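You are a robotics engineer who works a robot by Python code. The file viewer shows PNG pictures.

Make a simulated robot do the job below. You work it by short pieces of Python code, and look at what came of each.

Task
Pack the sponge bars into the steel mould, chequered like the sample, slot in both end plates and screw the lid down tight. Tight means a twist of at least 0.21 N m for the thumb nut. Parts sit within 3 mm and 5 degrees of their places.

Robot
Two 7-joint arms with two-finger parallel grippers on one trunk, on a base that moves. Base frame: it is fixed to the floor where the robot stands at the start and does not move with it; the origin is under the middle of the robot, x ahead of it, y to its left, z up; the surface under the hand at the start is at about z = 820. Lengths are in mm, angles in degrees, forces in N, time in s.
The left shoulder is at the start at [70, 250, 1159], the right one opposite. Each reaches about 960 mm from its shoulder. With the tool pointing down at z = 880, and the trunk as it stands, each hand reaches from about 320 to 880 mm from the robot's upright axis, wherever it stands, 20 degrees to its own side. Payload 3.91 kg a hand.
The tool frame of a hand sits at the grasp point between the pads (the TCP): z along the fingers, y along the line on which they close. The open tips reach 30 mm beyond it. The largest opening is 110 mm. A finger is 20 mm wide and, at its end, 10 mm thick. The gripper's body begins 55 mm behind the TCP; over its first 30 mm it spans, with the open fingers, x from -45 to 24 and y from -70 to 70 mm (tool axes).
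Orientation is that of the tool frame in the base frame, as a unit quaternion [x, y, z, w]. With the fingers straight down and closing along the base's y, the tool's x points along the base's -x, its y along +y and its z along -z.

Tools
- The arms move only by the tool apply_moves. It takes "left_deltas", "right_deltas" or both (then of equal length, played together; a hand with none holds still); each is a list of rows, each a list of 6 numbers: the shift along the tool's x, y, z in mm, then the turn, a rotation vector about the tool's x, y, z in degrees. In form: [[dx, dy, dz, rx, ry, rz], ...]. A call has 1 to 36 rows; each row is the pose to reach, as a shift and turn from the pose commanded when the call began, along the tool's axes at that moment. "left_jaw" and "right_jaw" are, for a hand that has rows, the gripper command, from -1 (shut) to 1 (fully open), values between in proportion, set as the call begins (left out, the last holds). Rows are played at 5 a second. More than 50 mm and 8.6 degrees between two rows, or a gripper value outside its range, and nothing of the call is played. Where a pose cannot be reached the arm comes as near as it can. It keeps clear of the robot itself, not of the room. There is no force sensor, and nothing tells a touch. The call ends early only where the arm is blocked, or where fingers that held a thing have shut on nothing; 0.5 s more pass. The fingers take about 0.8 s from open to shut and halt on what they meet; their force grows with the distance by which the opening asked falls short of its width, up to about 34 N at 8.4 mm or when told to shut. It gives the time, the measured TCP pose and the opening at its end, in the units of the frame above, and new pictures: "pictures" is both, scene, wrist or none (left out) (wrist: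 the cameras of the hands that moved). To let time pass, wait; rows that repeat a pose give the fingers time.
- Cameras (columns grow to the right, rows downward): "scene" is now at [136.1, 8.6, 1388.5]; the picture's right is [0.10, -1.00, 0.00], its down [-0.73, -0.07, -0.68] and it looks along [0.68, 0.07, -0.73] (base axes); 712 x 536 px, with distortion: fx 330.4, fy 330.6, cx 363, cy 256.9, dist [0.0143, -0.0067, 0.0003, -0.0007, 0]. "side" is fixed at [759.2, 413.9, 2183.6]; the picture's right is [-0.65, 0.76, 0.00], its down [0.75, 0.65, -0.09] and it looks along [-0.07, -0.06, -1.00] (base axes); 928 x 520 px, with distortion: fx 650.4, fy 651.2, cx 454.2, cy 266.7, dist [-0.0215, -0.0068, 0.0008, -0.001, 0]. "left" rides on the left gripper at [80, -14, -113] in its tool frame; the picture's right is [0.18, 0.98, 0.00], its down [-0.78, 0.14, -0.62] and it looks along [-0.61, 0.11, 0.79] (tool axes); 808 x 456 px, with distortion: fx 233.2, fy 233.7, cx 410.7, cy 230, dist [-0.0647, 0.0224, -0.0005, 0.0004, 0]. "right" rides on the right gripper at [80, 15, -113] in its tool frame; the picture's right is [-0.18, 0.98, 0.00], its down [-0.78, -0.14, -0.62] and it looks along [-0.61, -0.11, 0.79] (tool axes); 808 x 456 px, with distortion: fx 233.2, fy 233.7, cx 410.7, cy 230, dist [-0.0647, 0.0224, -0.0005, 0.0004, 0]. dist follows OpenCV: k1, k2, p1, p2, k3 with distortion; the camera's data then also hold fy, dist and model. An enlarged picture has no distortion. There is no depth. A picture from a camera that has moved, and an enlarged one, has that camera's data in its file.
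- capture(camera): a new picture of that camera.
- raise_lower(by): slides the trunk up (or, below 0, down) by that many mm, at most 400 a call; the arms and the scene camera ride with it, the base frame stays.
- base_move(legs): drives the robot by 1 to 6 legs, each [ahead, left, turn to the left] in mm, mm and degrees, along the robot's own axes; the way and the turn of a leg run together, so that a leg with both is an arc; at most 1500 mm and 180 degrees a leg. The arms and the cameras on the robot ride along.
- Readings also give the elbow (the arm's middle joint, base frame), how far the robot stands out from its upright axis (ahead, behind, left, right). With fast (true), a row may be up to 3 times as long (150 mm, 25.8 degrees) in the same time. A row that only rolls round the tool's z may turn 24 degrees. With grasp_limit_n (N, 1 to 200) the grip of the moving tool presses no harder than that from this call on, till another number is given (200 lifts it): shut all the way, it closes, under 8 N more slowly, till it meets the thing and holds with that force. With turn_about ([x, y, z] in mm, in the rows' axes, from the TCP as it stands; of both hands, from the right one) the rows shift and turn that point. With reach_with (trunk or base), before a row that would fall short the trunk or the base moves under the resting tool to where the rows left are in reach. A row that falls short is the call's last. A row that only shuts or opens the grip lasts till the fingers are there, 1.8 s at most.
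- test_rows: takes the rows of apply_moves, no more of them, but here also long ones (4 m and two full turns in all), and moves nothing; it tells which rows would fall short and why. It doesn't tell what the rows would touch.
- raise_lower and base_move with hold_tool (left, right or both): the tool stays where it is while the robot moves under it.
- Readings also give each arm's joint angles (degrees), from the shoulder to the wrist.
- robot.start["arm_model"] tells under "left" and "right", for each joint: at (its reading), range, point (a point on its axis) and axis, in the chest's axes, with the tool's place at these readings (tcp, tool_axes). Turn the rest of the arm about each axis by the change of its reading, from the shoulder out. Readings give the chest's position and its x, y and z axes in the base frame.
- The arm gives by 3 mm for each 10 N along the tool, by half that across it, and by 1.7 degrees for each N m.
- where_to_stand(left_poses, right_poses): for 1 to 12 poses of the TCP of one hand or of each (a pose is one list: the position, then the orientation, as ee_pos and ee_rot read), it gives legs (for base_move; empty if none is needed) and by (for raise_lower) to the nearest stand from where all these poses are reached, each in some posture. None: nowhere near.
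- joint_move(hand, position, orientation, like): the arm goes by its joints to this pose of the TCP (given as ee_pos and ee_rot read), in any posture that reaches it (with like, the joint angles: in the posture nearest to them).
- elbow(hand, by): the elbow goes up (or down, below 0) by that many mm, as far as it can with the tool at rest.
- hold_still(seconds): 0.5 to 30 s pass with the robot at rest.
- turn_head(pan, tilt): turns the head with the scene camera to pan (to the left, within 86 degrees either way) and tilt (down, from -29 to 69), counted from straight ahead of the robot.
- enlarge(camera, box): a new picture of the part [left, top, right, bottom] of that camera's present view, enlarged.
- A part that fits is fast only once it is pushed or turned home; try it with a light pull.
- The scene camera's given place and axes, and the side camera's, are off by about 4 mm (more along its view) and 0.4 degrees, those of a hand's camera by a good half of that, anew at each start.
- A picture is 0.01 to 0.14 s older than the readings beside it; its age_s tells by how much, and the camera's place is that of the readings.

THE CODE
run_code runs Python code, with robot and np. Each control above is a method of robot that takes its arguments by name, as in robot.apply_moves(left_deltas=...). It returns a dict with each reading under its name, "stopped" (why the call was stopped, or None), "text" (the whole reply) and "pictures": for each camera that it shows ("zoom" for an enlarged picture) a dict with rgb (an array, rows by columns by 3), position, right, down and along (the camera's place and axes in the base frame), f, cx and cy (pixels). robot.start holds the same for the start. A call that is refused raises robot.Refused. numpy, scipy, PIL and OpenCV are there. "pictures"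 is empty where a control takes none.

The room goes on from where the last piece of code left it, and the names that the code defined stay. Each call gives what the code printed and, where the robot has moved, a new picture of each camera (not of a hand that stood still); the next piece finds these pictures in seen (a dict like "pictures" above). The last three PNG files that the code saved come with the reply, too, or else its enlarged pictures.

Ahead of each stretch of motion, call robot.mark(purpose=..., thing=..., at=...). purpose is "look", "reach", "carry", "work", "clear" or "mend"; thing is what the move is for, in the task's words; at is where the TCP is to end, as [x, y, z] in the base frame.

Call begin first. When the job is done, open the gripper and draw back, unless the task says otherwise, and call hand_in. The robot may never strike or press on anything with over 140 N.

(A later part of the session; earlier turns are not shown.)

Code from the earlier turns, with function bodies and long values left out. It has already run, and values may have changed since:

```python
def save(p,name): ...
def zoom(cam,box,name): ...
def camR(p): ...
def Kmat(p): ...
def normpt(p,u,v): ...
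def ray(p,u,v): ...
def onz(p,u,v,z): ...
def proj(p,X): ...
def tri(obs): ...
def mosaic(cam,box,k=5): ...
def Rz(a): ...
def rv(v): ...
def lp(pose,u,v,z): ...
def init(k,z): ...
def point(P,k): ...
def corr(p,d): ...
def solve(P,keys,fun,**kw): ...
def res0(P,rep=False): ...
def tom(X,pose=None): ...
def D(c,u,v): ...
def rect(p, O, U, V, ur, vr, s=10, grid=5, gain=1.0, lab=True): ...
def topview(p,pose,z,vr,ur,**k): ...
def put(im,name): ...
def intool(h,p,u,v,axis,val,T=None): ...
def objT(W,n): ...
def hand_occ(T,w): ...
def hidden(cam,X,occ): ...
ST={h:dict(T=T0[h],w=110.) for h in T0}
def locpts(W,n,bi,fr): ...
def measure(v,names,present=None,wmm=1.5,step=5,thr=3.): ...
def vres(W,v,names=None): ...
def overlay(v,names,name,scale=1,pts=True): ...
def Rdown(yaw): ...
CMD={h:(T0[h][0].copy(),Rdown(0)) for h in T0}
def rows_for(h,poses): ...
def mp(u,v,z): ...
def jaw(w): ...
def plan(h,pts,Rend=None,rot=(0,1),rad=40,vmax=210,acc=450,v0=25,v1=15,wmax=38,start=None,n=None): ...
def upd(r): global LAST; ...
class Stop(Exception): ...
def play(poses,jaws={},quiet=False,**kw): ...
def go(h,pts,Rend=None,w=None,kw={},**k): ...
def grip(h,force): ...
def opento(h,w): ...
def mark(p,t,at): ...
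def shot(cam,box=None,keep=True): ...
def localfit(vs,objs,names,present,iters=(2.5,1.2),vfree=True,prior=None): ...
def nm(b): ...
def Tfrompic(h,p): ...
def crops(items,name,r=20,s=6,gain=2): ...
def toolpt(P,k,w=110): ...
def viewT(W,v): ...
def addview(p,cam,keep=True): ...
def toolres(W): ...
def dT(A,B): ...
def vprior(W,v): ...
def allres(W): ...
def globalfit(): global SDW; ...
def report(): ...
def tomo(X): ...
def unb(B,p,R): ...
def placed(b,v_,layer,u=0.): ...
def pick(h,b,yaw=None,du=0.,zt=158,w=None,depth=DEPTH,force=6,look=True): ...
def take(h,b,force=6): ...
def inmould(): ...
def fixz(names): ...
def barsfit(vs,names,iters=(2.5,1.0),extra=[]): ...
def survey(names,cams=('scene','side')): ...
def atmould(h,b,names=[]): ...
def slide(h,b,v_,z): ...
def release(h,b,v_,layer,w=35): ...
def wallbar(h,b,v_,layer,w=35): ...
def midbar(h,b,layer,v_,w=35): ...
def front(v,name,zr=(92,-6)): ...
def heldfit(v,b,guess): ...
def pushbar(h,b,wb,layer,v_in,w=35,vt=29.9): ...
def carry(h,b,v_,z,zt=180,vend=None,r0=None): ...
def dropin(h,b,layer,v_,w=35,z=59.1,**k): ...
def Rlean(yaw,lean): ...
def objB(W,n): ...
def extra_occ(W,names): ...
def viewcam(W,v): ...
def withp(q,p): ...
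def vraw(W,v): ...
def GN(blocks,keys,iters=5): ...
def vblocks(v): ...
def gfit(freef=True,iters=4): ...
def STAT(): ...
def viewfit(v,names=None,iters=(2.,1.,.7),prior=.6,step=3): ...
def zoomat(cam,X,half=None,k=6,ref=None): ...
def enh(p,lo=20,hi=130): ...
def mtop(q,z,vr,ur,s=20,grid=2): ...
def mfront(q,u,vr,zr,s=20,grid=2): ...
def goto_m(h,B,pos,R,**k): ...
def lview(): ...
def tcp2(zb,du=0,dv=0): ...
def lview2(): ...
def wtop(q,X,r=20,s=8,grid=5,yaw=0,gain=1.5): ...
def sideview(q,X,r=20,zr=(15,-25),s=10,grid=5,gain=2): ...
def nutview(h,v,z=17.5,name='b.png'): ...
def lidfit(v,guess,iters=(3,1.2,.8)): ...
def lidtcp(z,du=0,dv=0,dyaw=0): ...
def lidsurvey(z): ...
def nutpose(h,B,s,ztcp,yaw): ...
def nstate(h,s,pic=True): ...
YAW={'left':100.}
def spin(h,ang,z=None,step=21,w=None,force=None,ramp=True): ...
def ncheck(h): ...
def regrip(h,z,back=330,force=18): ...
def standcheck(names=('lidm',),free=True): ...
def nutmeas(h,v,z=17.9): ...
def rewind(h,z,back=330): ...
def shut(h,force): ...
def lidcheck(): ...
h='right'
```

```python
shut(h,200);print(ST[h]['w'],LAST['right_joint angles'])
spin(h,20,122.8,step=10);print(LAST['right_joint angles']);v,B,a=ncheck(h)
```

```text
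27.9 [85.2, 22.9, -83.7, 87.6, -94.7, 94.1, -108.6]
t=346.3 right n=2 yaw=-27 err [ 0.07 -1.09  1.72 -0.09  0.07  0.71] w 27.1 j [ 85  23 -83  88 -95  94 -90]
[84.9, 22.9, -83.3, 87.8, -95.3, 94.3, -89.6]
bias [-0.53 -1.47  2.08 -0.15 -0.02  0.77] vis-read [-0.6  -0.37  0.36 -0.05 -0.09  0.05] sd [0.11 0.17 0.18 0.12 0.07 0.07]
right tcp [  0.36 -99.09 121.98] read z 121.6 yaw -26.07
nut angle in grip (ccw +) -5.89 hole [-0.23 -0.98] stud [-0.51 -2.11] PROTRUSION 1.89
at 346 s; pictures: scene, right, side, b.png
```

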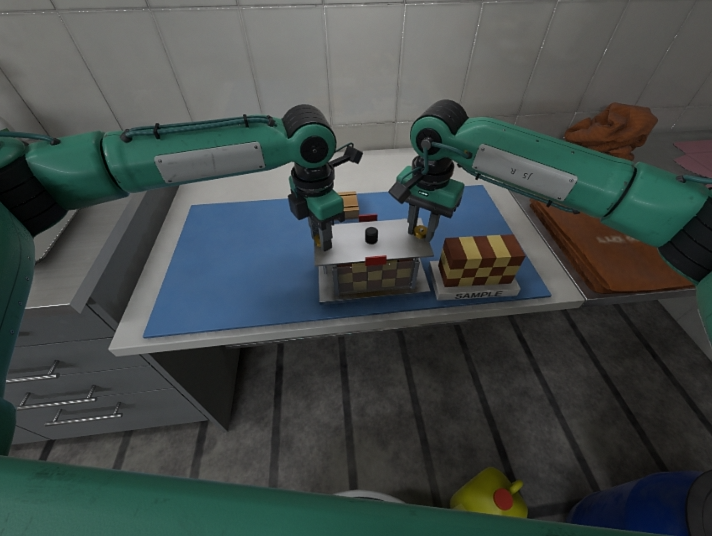

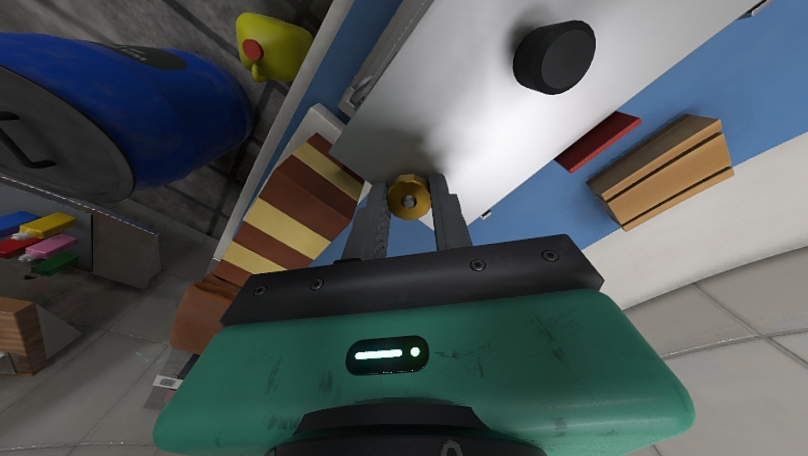

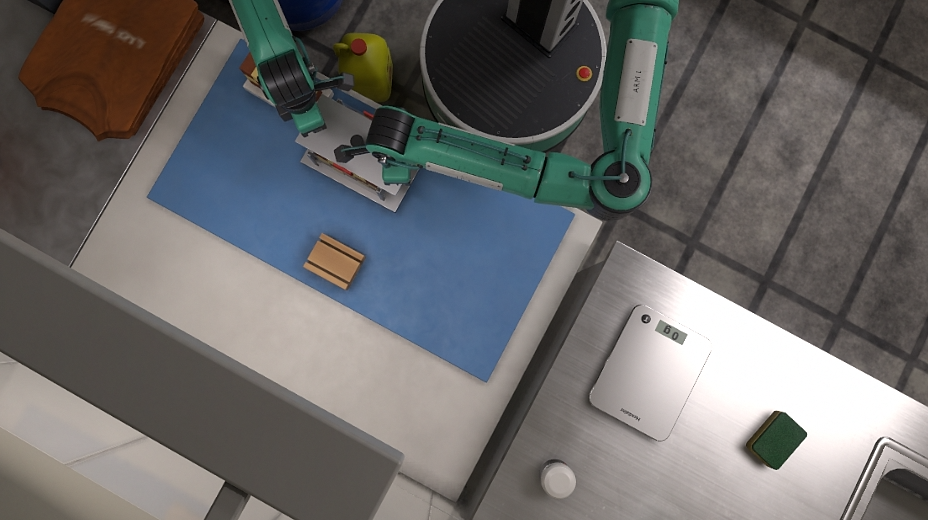

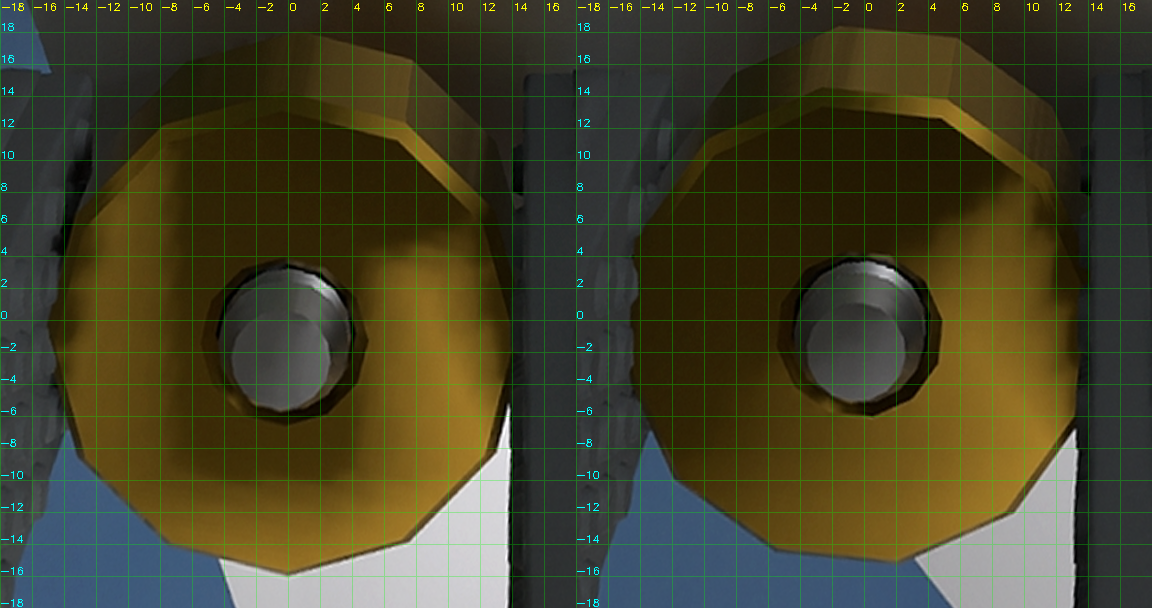

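```python
spin(h,10,122.8,step=5);print(LAST['right_joint angles']);v,B,a=ncheck(h)
```

```text
t=347.1 right n=2 yaw=-37 err [-0.37 -1.06  1.72  0.01  0.03  1.09] w 27.8 j [ 85  23 -83  88 -95  94 -80]
[84.7, 23.0, -82.9, 87.9, -95.4, 94.4, -79.9]
bias [-0.93 -1.12  2.13  0.13  0.09  1.05] vis-read [-0.56 -0.05  0.41  0.12  0.07 -0.05] sd [0.12 0.23 0.2  0.14 0.08 0.1 ]
right tcp [  0.1  -98.61 122.03] read z 121.6 yaw -35.79
nut angle in grip (ccw +) -3.82 hole [-0.17 -1.47] stud [-0.5  -2.61] PROTRUSION 1.9
at 347 s; pictures: scene, right, side, b.png
```

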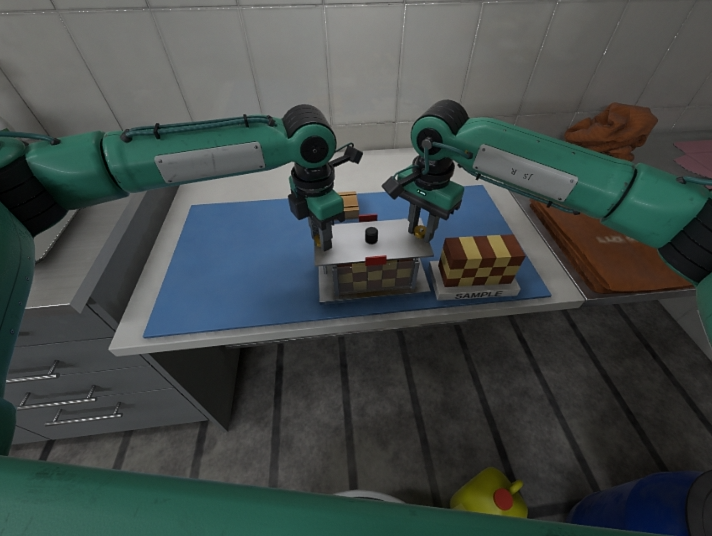

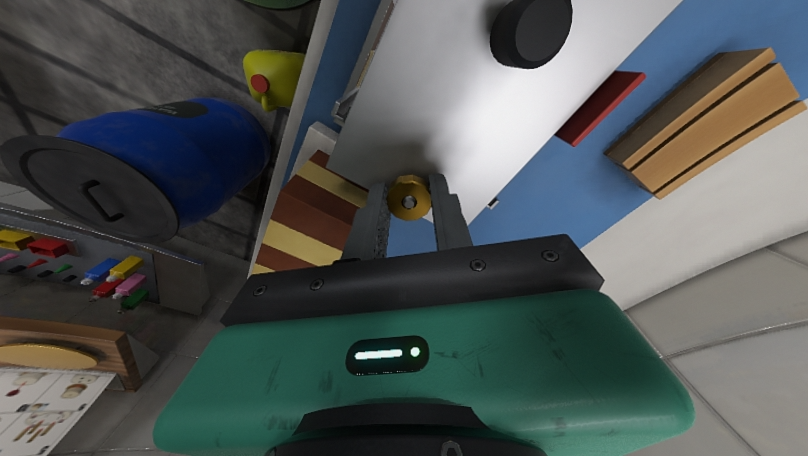

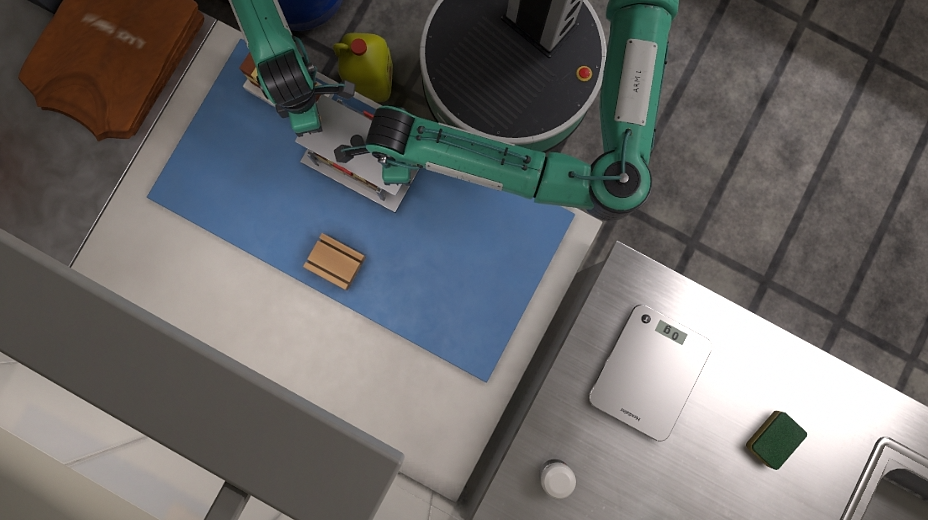

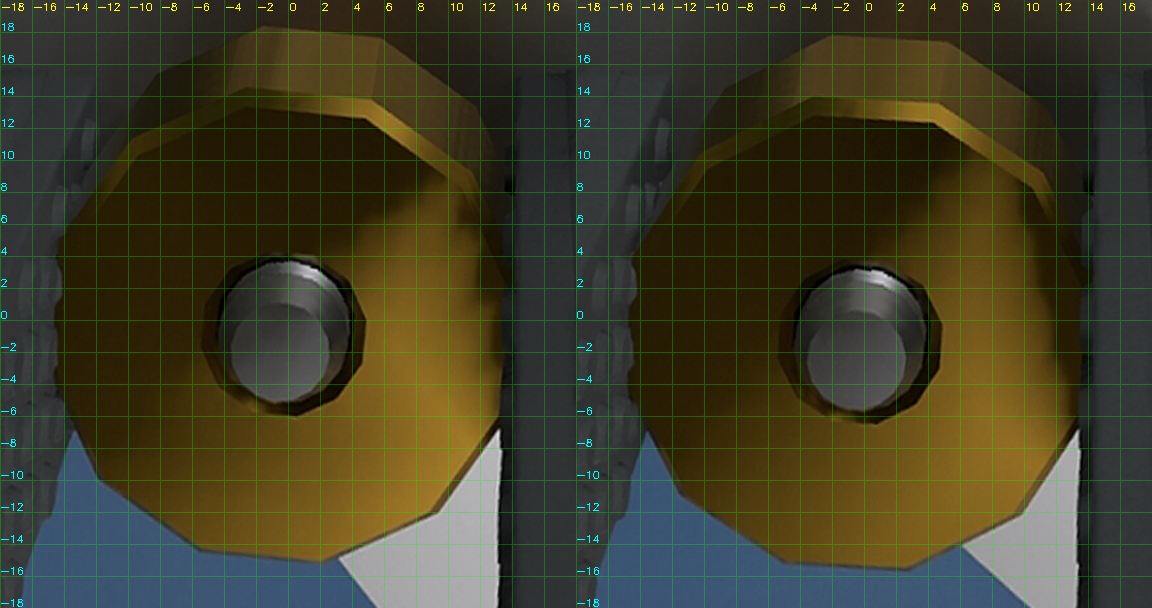

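```python
h='left';t=robot.test_rows(left_deltas=[[0,0,0,0,0,4],[0,0,0,0,0,8]])['text'];print(t);assert 'every row' in t
mark('work','thumb nut',mp(0,99,123));shut(h,200);v,B0,a0=ncheck(h)
spin(h,8,step=4);print(LAST['left_joint angles']);v,B,a=ncheck(h)
```

```text
every row is in reach
bias [ 0.71 -1.2   2.74  0.02 -0.09  0.73] vis-read [-0.   -0.37  0.62  0.02 -0.25  0.33] sd [0.11 0.15 0.16 0.11 0.07 0.06]
left tcp [ -0.2   98.09 123.34] read z 122.7 yaw 130.43
nut angle in grip (ccw +) 8.62 hole [ 0.12 -0.68] stud [ 0.39 -1.98] PROTRUSION 2.09
t=348.2 left n=2 yaw=-238 err [ 0.95 -0.91  2.12  0.11  0.1   2.09] w 27.2 j [  90   34  -90  100   90  -90 -170]
[89.8, 34.4, -90.2, 100.1, 89.7, -89.7, -170.5]
bias [ 0.88 -1.36  2.67  0.15  0.03  2.36] vis-read [-0.06 -0.45  0.55  0.05 -0.07  0.27] sd [0.11 0.14 0.17 0.11 0.07 0.06]
left tcp [ -0.1   97.88 123.27] read z 122.7 yaw 124.06
nut angle in grip (ccw +) 9.72 hole [ 0.15 -0.85] stud [ 0.37 -2.17] PROTRUSION 2.11
at 348 s; pictures: scene, left, side, b.png
```

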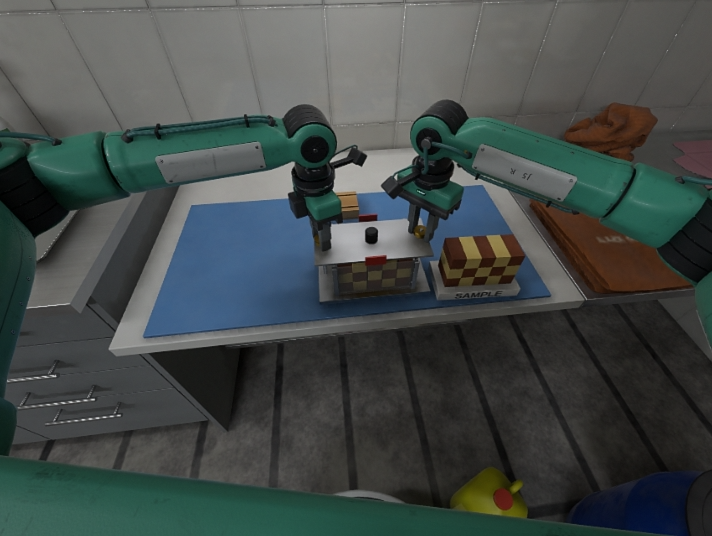

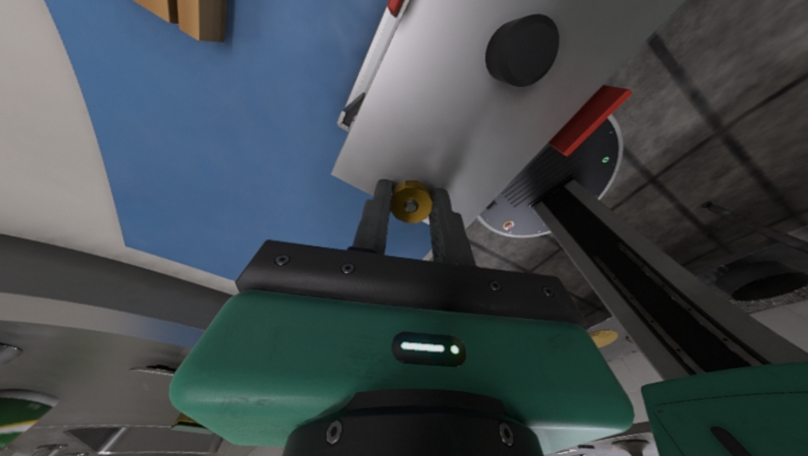

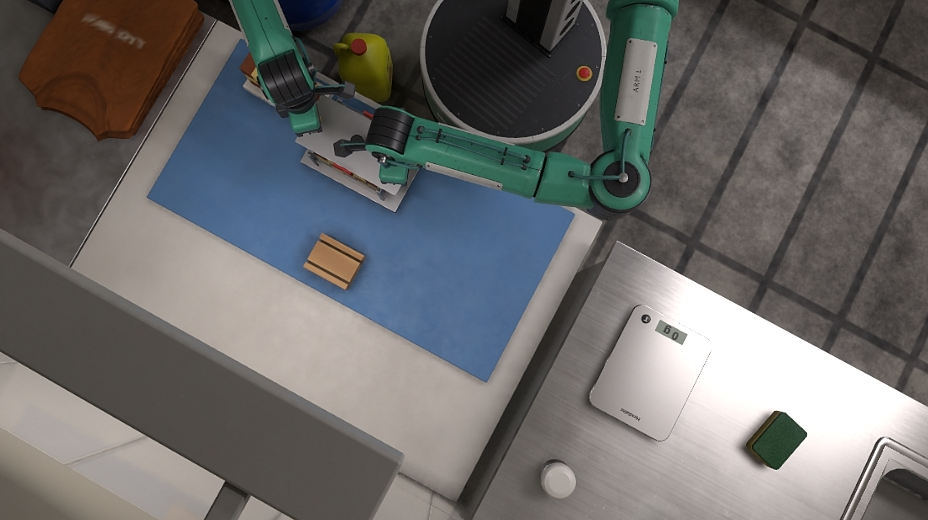

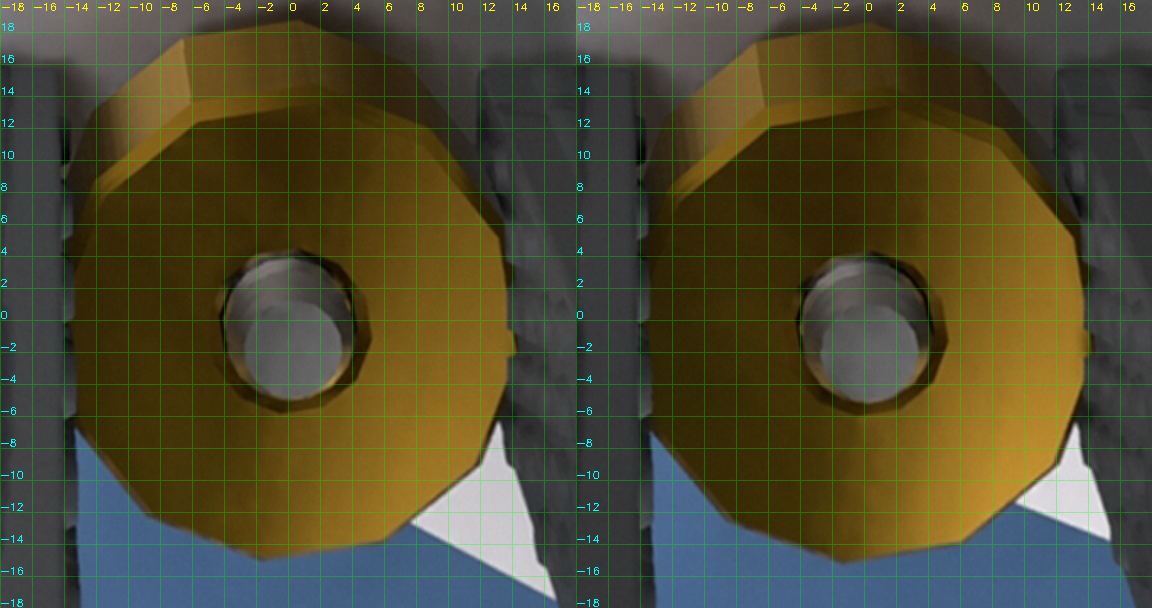

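```python
rewind(h,123.0,32);shut(h,200);print(ST[h]['w']);v,B0,a0=ncheck(h)
spin(h,7,step=3.5);print(LAST['left_joint angles']);v,B,a=ncheck(h)
```

```text
t=349.8 left n=3 yaw=-206 err [ 1.04 -0.13  0.82  0.02  0.36  0.89] w 38.2 j [  90   34  -90  100   90  -90 -140]
28.8
bias [ 1.39 -1.37  2.1  -0.01  0.14  0.96] vis-read [ 0.45 -1.34  0.98  0.17 -0.38  0.06] sd [0.11 0.15 0.18 0.09 0.06 0.06]
left tcp [  0.52  97.86 123.1 ] read z 122.1 yaw 154.66
nut angle in grip (ccw +) 8.92 hole [ 0.09 -1.18] stud [ 0.36 -2.48] PROTRUSION 2.08
t=351.1 left n=2 yaw=-213 err [ 0.95  0.1   0.92  0.02 -0.11  1.39] w 28.7 j [  90   34  -91  100   90  -89 -146]
[90.2, 34.4, -90.6, 100.3, 89.9, -89.4, -146.0]
bias [ 0.73 -1.54  2.29  0.14 -0.22  1.5 ] vis-read [-0.23 -1.64  1.37  0.13 -0.11  0.11] sd [0.11 0.16 0.17 0.1  0.06 0.07]
left tcp [ -0.18  97.81 123.29] read z 121.9 yaw 148.2
nut angle in grip (ccw +) -14.68 hole [ 0.06 -0.53] stud [ 0.32 -1.84] PROTRUSION 2.12
at 351 s; pictures: scene, left, side, b.png
```

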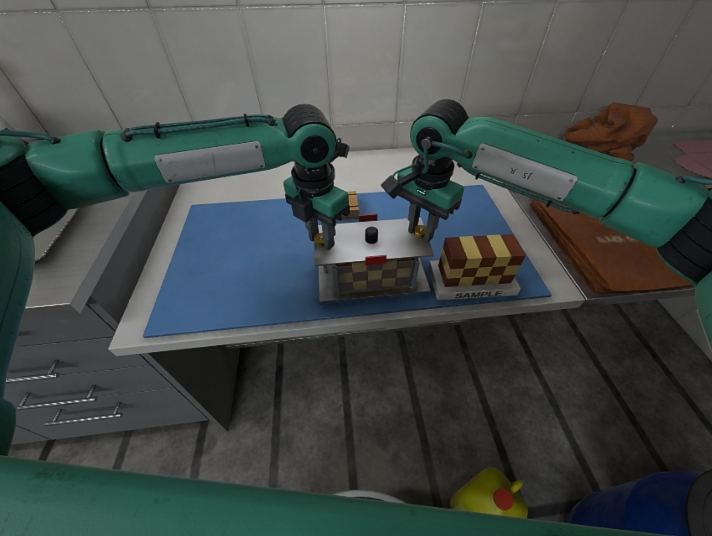

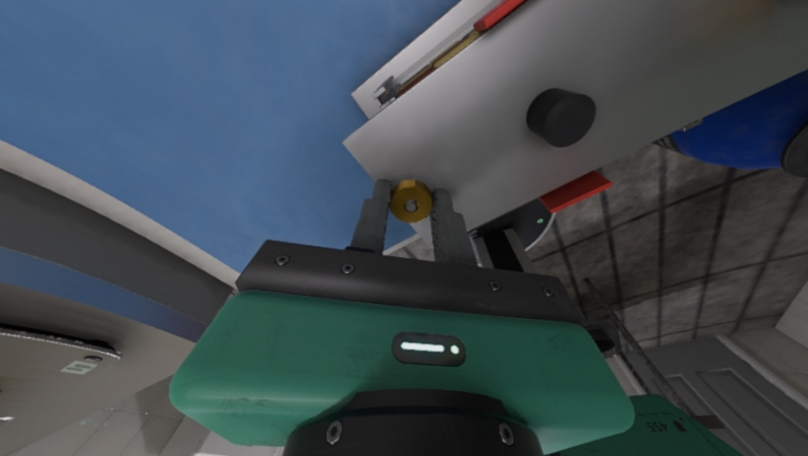

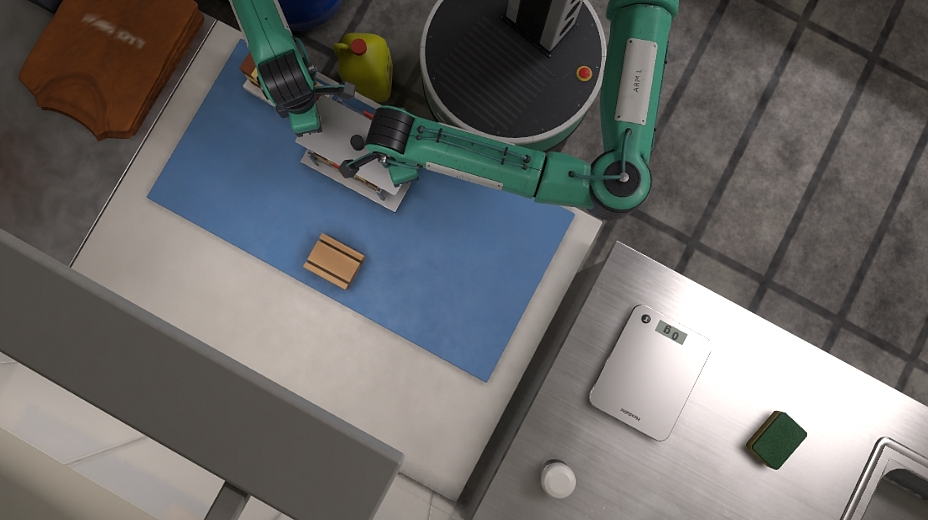

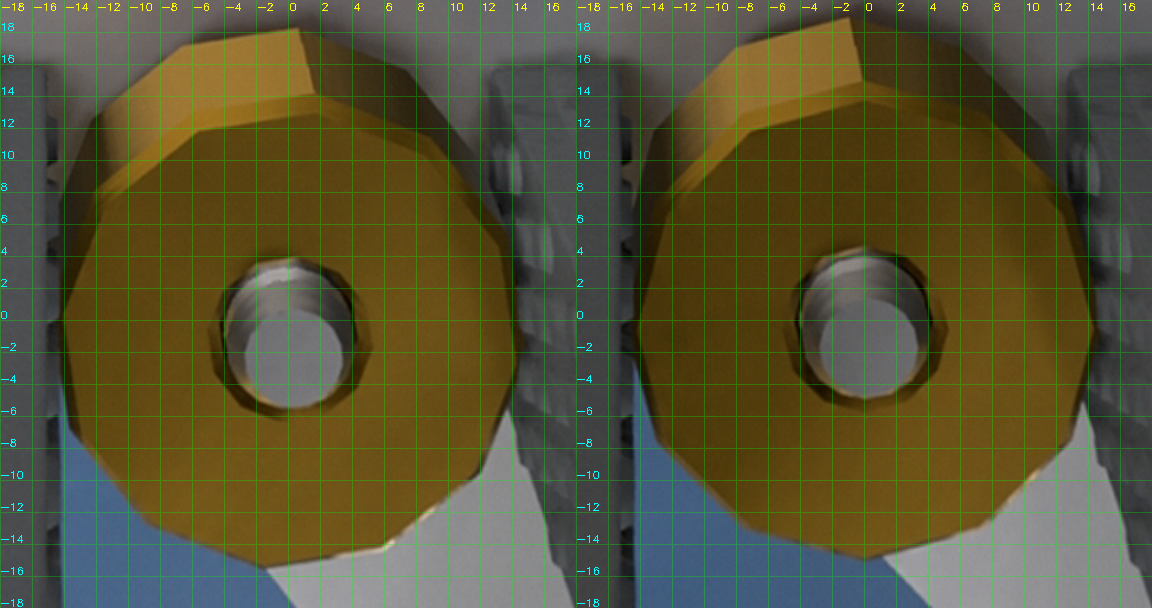

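```python
import inspect
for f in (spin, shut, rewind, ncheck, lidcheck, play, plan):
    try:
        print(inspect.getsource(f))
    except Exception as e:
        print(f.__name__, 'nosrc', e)
print(YAW)
for h in ('left','right'):
    print(h, CMD[h])
print(ncheck('left'))
```

```text
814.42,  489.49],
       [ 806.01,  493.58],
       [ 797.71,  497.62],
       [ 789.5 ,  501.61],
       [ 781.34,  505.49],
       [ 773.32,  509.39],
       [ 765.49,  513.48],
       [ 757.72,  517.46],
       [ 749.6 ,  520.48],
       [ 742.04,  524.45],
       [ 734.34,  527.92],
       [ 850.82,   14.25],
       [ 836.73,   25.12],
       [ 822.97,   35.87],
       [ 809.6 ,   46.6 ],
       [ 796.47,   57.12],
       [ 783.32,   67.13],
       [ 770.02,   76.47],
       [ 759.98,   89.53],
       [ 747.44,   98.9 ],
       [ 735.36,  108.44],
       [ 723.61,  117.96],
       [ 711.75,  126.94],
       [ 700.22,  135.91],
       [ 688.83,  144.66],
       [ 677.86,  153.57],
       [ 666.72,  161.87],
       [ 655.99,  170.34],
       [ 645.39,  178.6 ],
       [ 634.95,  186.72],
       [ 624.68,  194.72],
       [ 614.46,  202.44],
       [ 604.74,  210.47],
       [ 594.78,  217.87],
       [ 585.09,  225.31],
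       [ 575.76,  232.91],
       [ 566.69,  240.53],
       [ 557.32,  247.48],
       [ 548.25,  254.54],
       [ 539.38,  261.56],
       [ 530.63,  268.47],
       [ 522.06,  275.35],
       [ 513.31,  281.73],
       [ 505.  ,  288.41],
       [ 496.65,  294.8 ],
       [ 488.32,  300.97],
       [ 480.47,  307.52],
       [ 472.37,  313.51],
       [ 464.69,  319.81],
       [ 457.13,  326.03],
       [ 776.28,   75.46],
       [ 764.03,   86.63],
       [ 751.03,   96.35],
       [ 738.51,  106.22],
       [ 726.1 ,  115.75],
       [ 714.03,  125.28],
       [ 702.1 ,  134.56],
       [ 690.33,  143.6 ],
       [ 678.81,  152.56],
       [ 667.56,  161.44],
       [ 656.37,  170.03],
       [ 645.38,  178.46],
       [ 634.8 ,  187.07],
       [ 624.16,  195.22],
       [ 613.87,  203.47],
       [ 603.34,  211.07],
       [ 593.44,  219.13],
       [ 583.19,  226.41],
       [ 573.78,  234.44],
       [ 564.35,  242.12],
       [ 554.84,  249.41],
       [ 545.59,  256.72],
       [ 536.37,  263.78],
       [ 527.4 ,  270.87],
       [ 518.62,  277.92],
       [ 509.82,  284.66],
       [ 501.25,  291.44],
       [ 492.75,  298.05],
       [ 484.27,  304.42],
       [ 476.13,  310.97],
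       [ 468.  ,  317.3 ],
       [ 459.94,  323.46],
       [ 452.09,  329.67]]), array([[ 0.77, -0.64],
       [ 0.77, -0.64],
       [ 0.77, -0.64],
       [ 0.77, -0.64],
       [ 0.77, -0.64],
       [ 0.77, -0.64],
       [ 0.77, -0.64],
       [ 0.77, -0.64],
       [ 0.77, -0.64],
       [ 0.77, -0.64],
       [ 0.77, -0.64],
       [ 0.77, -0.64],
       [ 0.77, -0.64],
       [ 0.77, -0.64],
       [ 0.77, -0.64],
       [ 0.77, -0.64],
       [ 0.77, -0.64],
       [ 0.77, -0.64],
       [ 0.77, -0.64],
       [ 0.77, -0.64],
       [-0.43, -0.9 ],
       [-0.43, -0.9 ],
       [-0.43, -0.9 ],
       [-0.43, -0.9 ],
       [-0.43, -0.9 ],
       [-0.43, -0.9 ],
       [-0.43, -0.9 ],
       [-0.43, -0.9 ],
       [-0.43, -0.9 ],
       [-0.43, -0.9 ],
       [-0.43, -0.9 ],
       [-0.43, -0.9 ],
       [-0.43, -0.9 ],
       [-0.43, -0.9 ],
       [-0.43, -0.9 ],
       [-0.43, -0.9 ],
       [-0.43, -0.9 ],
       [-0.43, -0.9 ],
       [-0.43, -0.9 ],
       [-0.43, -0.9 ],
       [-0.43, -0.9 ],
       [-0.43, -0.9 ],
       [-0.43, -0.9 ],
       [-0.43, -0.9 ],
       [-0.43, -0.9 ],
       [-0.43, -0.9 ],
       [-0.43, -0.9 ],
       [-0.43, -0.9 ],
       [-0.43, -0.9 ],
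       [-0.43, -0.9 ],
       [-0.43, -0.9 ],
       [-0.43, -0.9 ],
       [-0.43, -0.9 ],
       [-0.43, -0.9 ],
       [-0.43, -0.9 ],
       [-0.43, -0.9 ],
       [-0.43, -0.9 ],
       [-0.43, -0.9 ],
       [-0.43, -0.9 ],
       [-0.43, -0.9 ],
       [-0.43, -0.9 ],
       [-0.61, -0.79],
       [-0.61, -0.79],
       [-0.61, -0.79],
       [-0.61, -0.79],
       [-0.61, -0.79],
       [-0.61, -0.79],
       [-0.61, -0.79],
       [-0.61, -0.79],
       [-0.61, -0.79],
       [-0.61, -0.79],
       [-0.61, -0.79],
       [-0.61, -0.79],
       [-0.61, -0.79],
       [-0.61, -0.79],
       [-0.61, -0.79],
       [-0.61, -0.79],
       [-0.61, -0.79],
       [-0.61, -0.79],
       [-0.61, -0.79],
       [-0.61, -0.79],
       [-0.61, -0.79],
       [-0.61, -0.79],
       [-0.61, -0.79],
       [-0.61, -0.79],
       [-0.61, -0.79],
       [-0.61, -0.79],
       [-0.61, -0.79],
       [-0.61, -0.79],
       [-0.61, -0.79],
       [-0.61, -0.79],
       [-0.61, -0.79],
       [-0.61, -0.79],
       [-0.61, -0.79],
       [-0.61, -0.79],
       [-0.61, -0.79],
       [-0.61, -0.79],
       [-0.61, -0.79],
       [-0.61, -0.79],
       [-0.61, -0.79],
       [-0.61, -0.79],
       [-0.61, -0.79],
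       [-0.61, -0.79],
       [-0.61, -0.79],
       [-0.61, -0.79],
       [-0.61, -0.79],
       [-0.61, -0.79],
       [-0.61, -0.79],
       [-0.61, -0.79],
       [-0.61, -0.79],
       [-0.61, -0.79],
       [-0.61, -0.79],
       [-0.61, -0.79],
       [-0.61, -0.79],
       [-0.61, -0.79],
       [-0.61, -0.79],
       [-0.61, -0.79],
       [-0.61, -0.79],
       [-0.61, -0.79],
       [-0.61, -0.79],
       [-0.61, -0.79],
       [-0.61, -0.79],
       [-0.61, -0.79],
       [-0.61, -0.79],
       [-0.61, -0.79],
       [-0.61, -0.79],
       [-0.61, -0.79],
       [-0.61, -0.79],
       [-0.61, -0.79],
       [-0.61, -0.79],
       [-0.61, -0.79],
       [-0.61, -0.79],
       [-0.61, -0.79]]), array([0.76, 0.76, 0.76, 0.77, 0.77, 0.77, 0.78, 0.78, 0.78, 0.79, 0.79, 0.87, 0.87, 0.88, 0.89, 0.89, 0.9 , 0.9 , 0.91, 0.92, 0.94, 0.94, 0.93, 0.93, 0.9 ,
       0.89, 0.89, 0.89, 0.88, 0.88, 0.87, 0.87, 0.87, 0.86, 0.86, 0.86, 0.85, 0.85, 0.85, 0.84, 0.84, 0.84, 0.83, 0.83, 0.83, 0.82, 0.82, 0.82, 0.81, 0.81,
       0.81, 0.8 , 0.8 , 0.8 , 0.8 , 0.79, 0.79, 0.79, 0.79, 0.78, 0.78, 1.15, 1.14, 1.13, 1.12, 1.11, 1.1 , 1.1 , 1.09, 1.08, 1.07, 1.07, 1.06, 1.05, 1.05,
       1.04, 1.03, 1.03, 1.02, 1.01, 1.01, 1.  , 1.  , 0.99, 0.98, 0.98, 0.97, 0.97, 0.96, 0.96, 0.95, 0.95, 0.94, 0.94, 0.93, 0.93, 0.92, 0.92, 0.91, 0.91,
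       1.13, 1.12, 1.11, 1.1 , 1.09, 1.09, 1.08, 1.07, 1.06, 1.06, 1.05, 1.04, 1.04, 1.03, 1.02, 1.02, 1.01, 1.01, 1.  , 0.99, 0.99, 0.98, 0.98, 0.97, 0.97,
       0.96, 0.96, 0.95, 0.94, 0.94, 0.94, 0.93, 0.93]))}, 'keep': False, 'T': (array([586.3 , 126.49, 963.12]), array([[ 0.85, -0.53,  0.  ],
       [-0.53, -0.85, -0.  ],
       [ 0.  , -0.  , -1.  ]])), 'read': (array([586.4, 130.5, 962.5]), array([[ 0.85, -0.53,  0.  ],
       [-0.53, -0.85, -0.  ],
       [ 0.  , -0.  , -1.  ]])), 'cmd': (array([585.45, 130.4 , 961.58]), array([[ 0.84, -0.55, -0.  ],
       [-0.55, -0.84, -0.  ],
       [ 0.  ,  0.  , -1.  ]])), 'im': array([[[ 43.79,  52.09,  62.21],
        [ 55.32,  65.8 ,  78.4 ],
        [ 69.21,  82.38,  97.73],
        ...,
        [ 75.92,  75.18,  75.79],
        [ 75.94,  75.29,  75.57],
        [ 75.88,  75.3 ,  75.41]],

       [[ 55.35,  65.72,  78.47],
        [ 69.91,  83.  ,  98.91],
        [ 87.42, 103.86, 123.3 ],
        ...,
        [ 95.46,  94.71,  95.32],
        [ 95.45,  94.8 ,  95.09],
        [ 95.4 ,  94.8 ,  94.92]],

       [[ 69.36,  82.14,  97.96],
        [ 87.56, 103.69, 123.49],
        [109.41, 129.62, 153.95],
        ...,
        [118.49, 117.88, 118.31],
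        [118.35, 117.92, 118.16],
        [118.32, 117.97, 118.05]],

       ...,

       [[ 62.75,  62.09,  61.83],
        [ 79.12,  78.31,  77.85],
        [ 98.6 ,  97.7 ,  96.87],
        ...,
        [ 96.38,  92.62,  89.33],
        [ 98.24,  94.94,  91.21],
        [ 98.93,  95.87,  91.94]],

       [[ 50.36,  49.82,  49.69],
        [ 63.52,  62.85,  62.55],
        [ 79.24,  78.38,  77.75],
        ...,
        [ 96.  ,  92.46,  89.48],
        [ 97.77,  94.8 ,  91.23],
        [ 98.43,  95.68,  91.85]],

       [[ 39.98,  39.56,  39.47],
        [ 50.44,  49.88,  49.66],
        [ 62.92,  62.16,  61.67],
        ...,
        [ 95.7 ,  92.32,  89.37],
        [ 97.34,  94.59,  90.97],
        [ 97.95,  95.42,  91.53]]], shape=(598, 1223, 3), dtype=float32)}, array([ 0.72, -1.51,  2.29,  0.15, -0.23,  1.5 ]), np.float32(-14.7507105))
at 351 s; pictures: b.png
```

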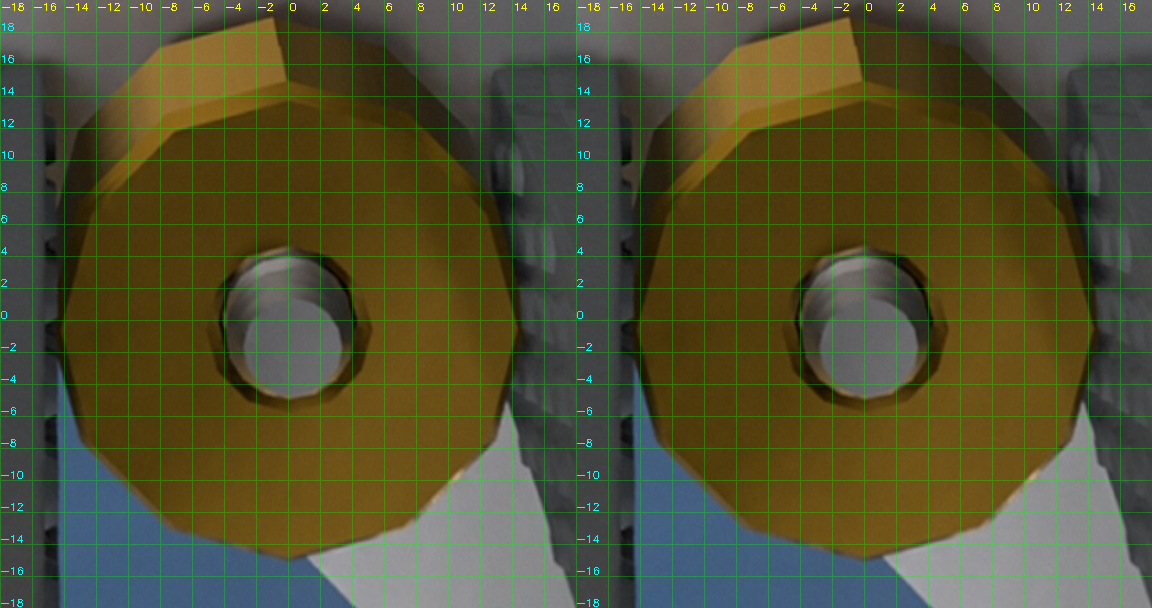

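```python
import io, contextlib
def q(h):
    b=io.StringIO()
    with contextlib.redirect_stdout(b):
        r=ncheck(h)
    print(h, b.getvalue()[-600:], np.round(r[1],2), r[2])
    return r
bl=q('left'); br=q('right')
mark('clear','thumb nut',[540,290,1060])
r=play({'left':[CMD['left']],'right':[CMD['right']]},{'left':jaw(48),'right':jaw(48)})
al=q('left'); ar=q('right')
print('spring back left',bl[1][5]-al[1][5],'right',br[1][5]-ar[1][5])
```

```text
left bias [ 0.74 -1.53  2.29  0.15 -0.22  1.49] vis-read [-0.22 -1.63  1.36  0.13 -0.11  0.1 ] sd [0.11 0.16 0.17 0.1  0.06 0.07]
left tcp [ -0.17  97.82 123.29] read z 121.9 yaw 148.19
nut angle in grip (ccw +) -14.7 hole [ 0.06 -0.53] stud [ 0.32 -1.83] PROTRUSION 2.1
 [ 0.74 -1.53  2.29  0.15 -0.22  1.49] -14.7039
right bias [-1.   -1.05  2.08 -0.05  0.12  0.3 ] vis-read [-0.63 -0.19  0.36  0.04  0.05 -0.06] sd [0.11 0.15 0.18 0.12 0.07 0.06]
right tcp [  0.04 -98.52 121.98] read z 121.6 yaw -36.53
nut angle in grip (ccw +) -3.82 hole [-0.23 -1.54] stud [-0.54 -2.67] PROTRUSION 1.87
 [-1.   -1.05  2.08 -0.05  0.12  0.3 ] -3.8241491
t=351.9 left n=1 pos [586.5 130.6 962.7] err [1.05 0.2  1.12] [-0.06  0.03  1.  ] w 48.0 j [  90   34  -91  100   90  -89 -147]
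t=351.9 right n=1 pos [629.7 -61.6 961.7] err [0.33 0.24 1.22] [-0.06  0.17 -0.14] w 48.7 j [ 85  23 -83  88 -95  95 -79]
left bias [ 0.76 -1.08  2.17  0.   -0.01  1.07] vis-read [-0.3  -1.28  1.05  0.06 -0.04  0.07] sd [0.11 0.17 0.17 0.1  0.07 0.07]
left tcp [ -0.05  98.25 123.17] read z 122.1 yaw 147.77
nut angle in grip (ccw +) -14.36 hole [ 0.19 -0.48] stud [ 0.43 -1.8 ] PROTRUSION 2.12
 [ 0.76 -1.08  2.17  0.   -0.01  1.07] -14.3619585
right bias [-1.02  0.37  1.92 -0.    0.   -0.23] vis-read [-1.35  0.13  0.7   0.06 -0.17 -0.09] sd [0.11 0.15 0.17 0.12 0.07 0.06]
right tcp [  0.32 -97.14 121.82] read z 121.1 yaw -37.07
nut angle in grip (ccw +) -3.29 hole [-1.34 -2.25] stud [-1.33 -0.51] PROTRUSION -2.86
 [-1.02  0.37  1.92 -0.    0.   -0.23] -3.2903001
spring back left 0.41859572030131553 right 0.5352226543918553
at 352 s; pictures: scene, right, left, side, b.png
```

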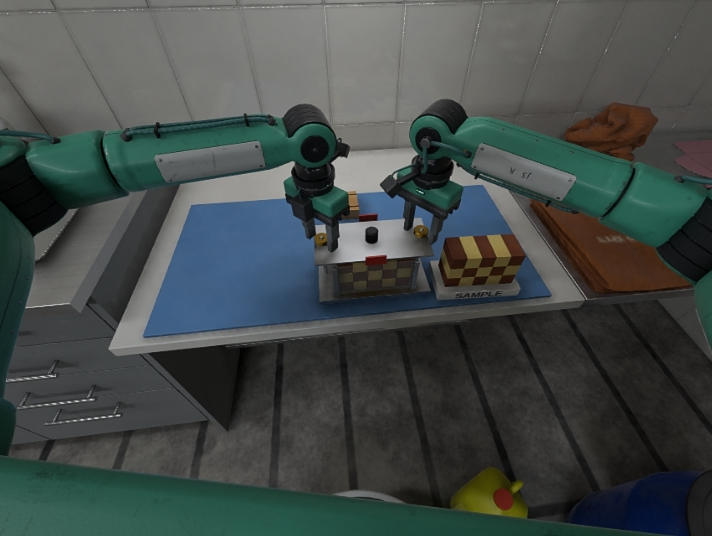

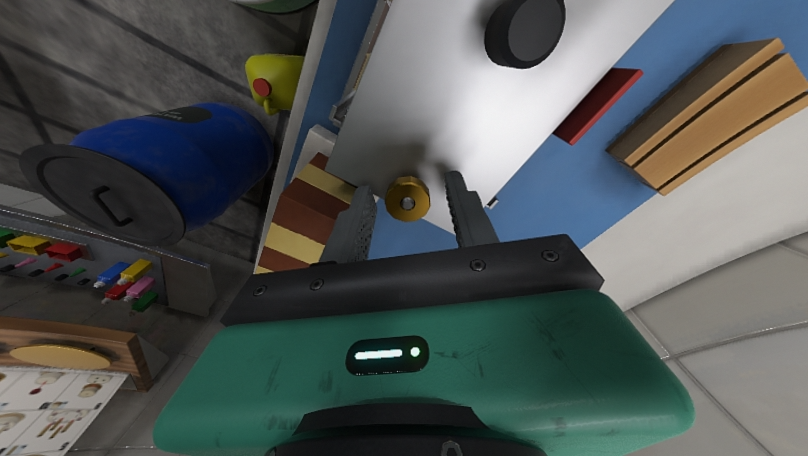

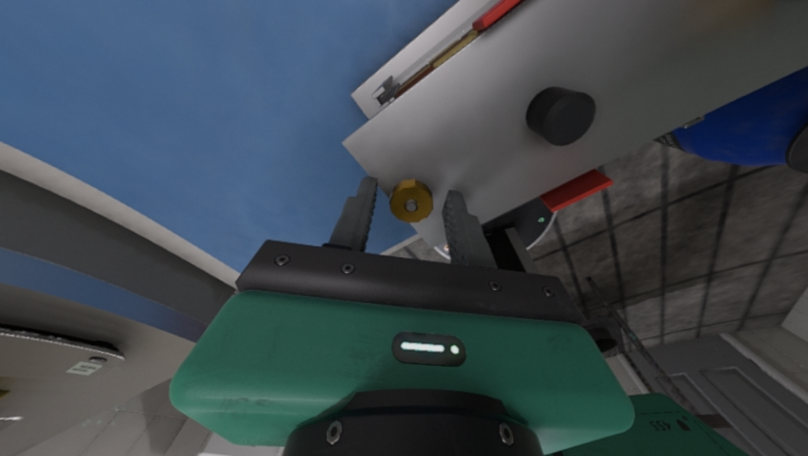

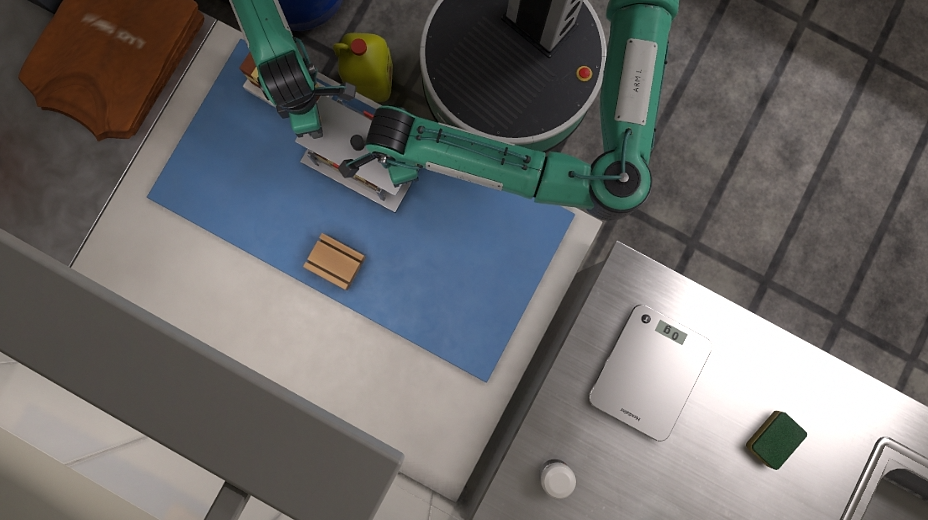

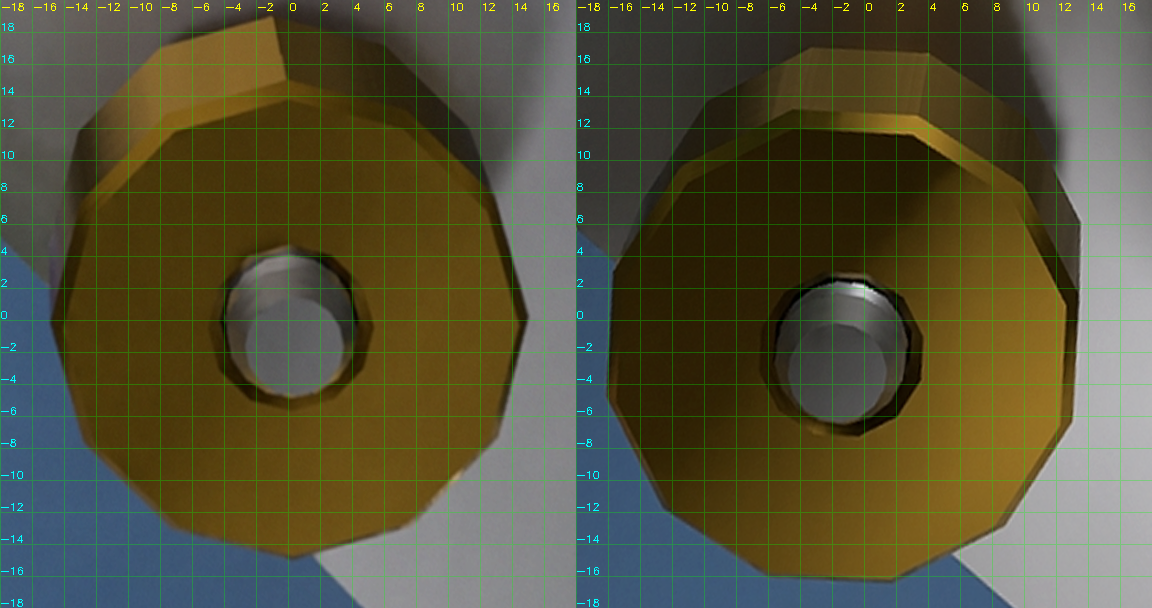

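```python
mark('work','thumb nut',[586,130,962])
spin('left',-19,step=23)
play({'left':[CMD['left']],'right':[CMD['right']]},{'left':-1.,'right':-1.},grasp_limit_n=200)
q('left')
spin('left',12,step=6)
x=q('left')
```

```text
t=352.6 left n=1 yaw=-194 err [ 1.42 -0.09  0.92 -0.16  0.14  0.75] w 48.0 j [  90   34  -91  100   90  -89 -128]
t=353.6 left n=1 pos [587.  129.5 963.2] err [ 1.52 -0.99  1.62] [-0.13  0.37  1.09] w 27.4 j [  90   34  -91  100   90  -89 -128]
t=353.6 right n=1 pos [627.6 -63.4 962.2] err [-1.77 -1.56  1.72] [0.08 0.24 0.37] w 27.4 j [ 85  23 -83  88 -95  94 -79]
left bias [ 1.29 -0.7   1.13 -0.17  0.43  1.09] vis-read [-0.22  0.29 -0.49 -0.03  0.06  0.01] sd [0.08 0.11 0.19 0.08 0.06 0.04]
left tcp [  0.61  98.59 122.13] read z 122.6 yaw 166.79
nut angle in grip (ccw +) -3.69 hole [ 0.1  -1.37] stud [ 0.37 -2.73] PROTRUSION 2.17
 [ 1.29 -0.7   1.13 -0.17  0.43  1.09] -3.691702
t=354.4 left n=2 yaw=-206 err [ 1.04 -0.93  1.72  0.08  0.11  1.34] w 28.8 j [  90   34  -90  100   90  -90 -139]
left bias [ 1.13 -1.69  2.2   0.25 -0.19  1.39] vis-read [ 0.1  -0.76  0.47  0.18 -0.3   0.05] sd [0.11 0.14 0.18 0.09 0.06 0.06]
left tcp [  0.21  97.61 123.2 ] read z 122.7 yaw 155.09
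nut angle in grip (ccw +) 8.18 hole [ 0.07 -0.93] stud [ 0.37 -2.28] PROTRUSION 2.17
 [ 1.13 -1.69  2.2   0.25 -0.19  1.39] 8.175741
at 354 s; pictures: scene, right, left, side, b.png
```

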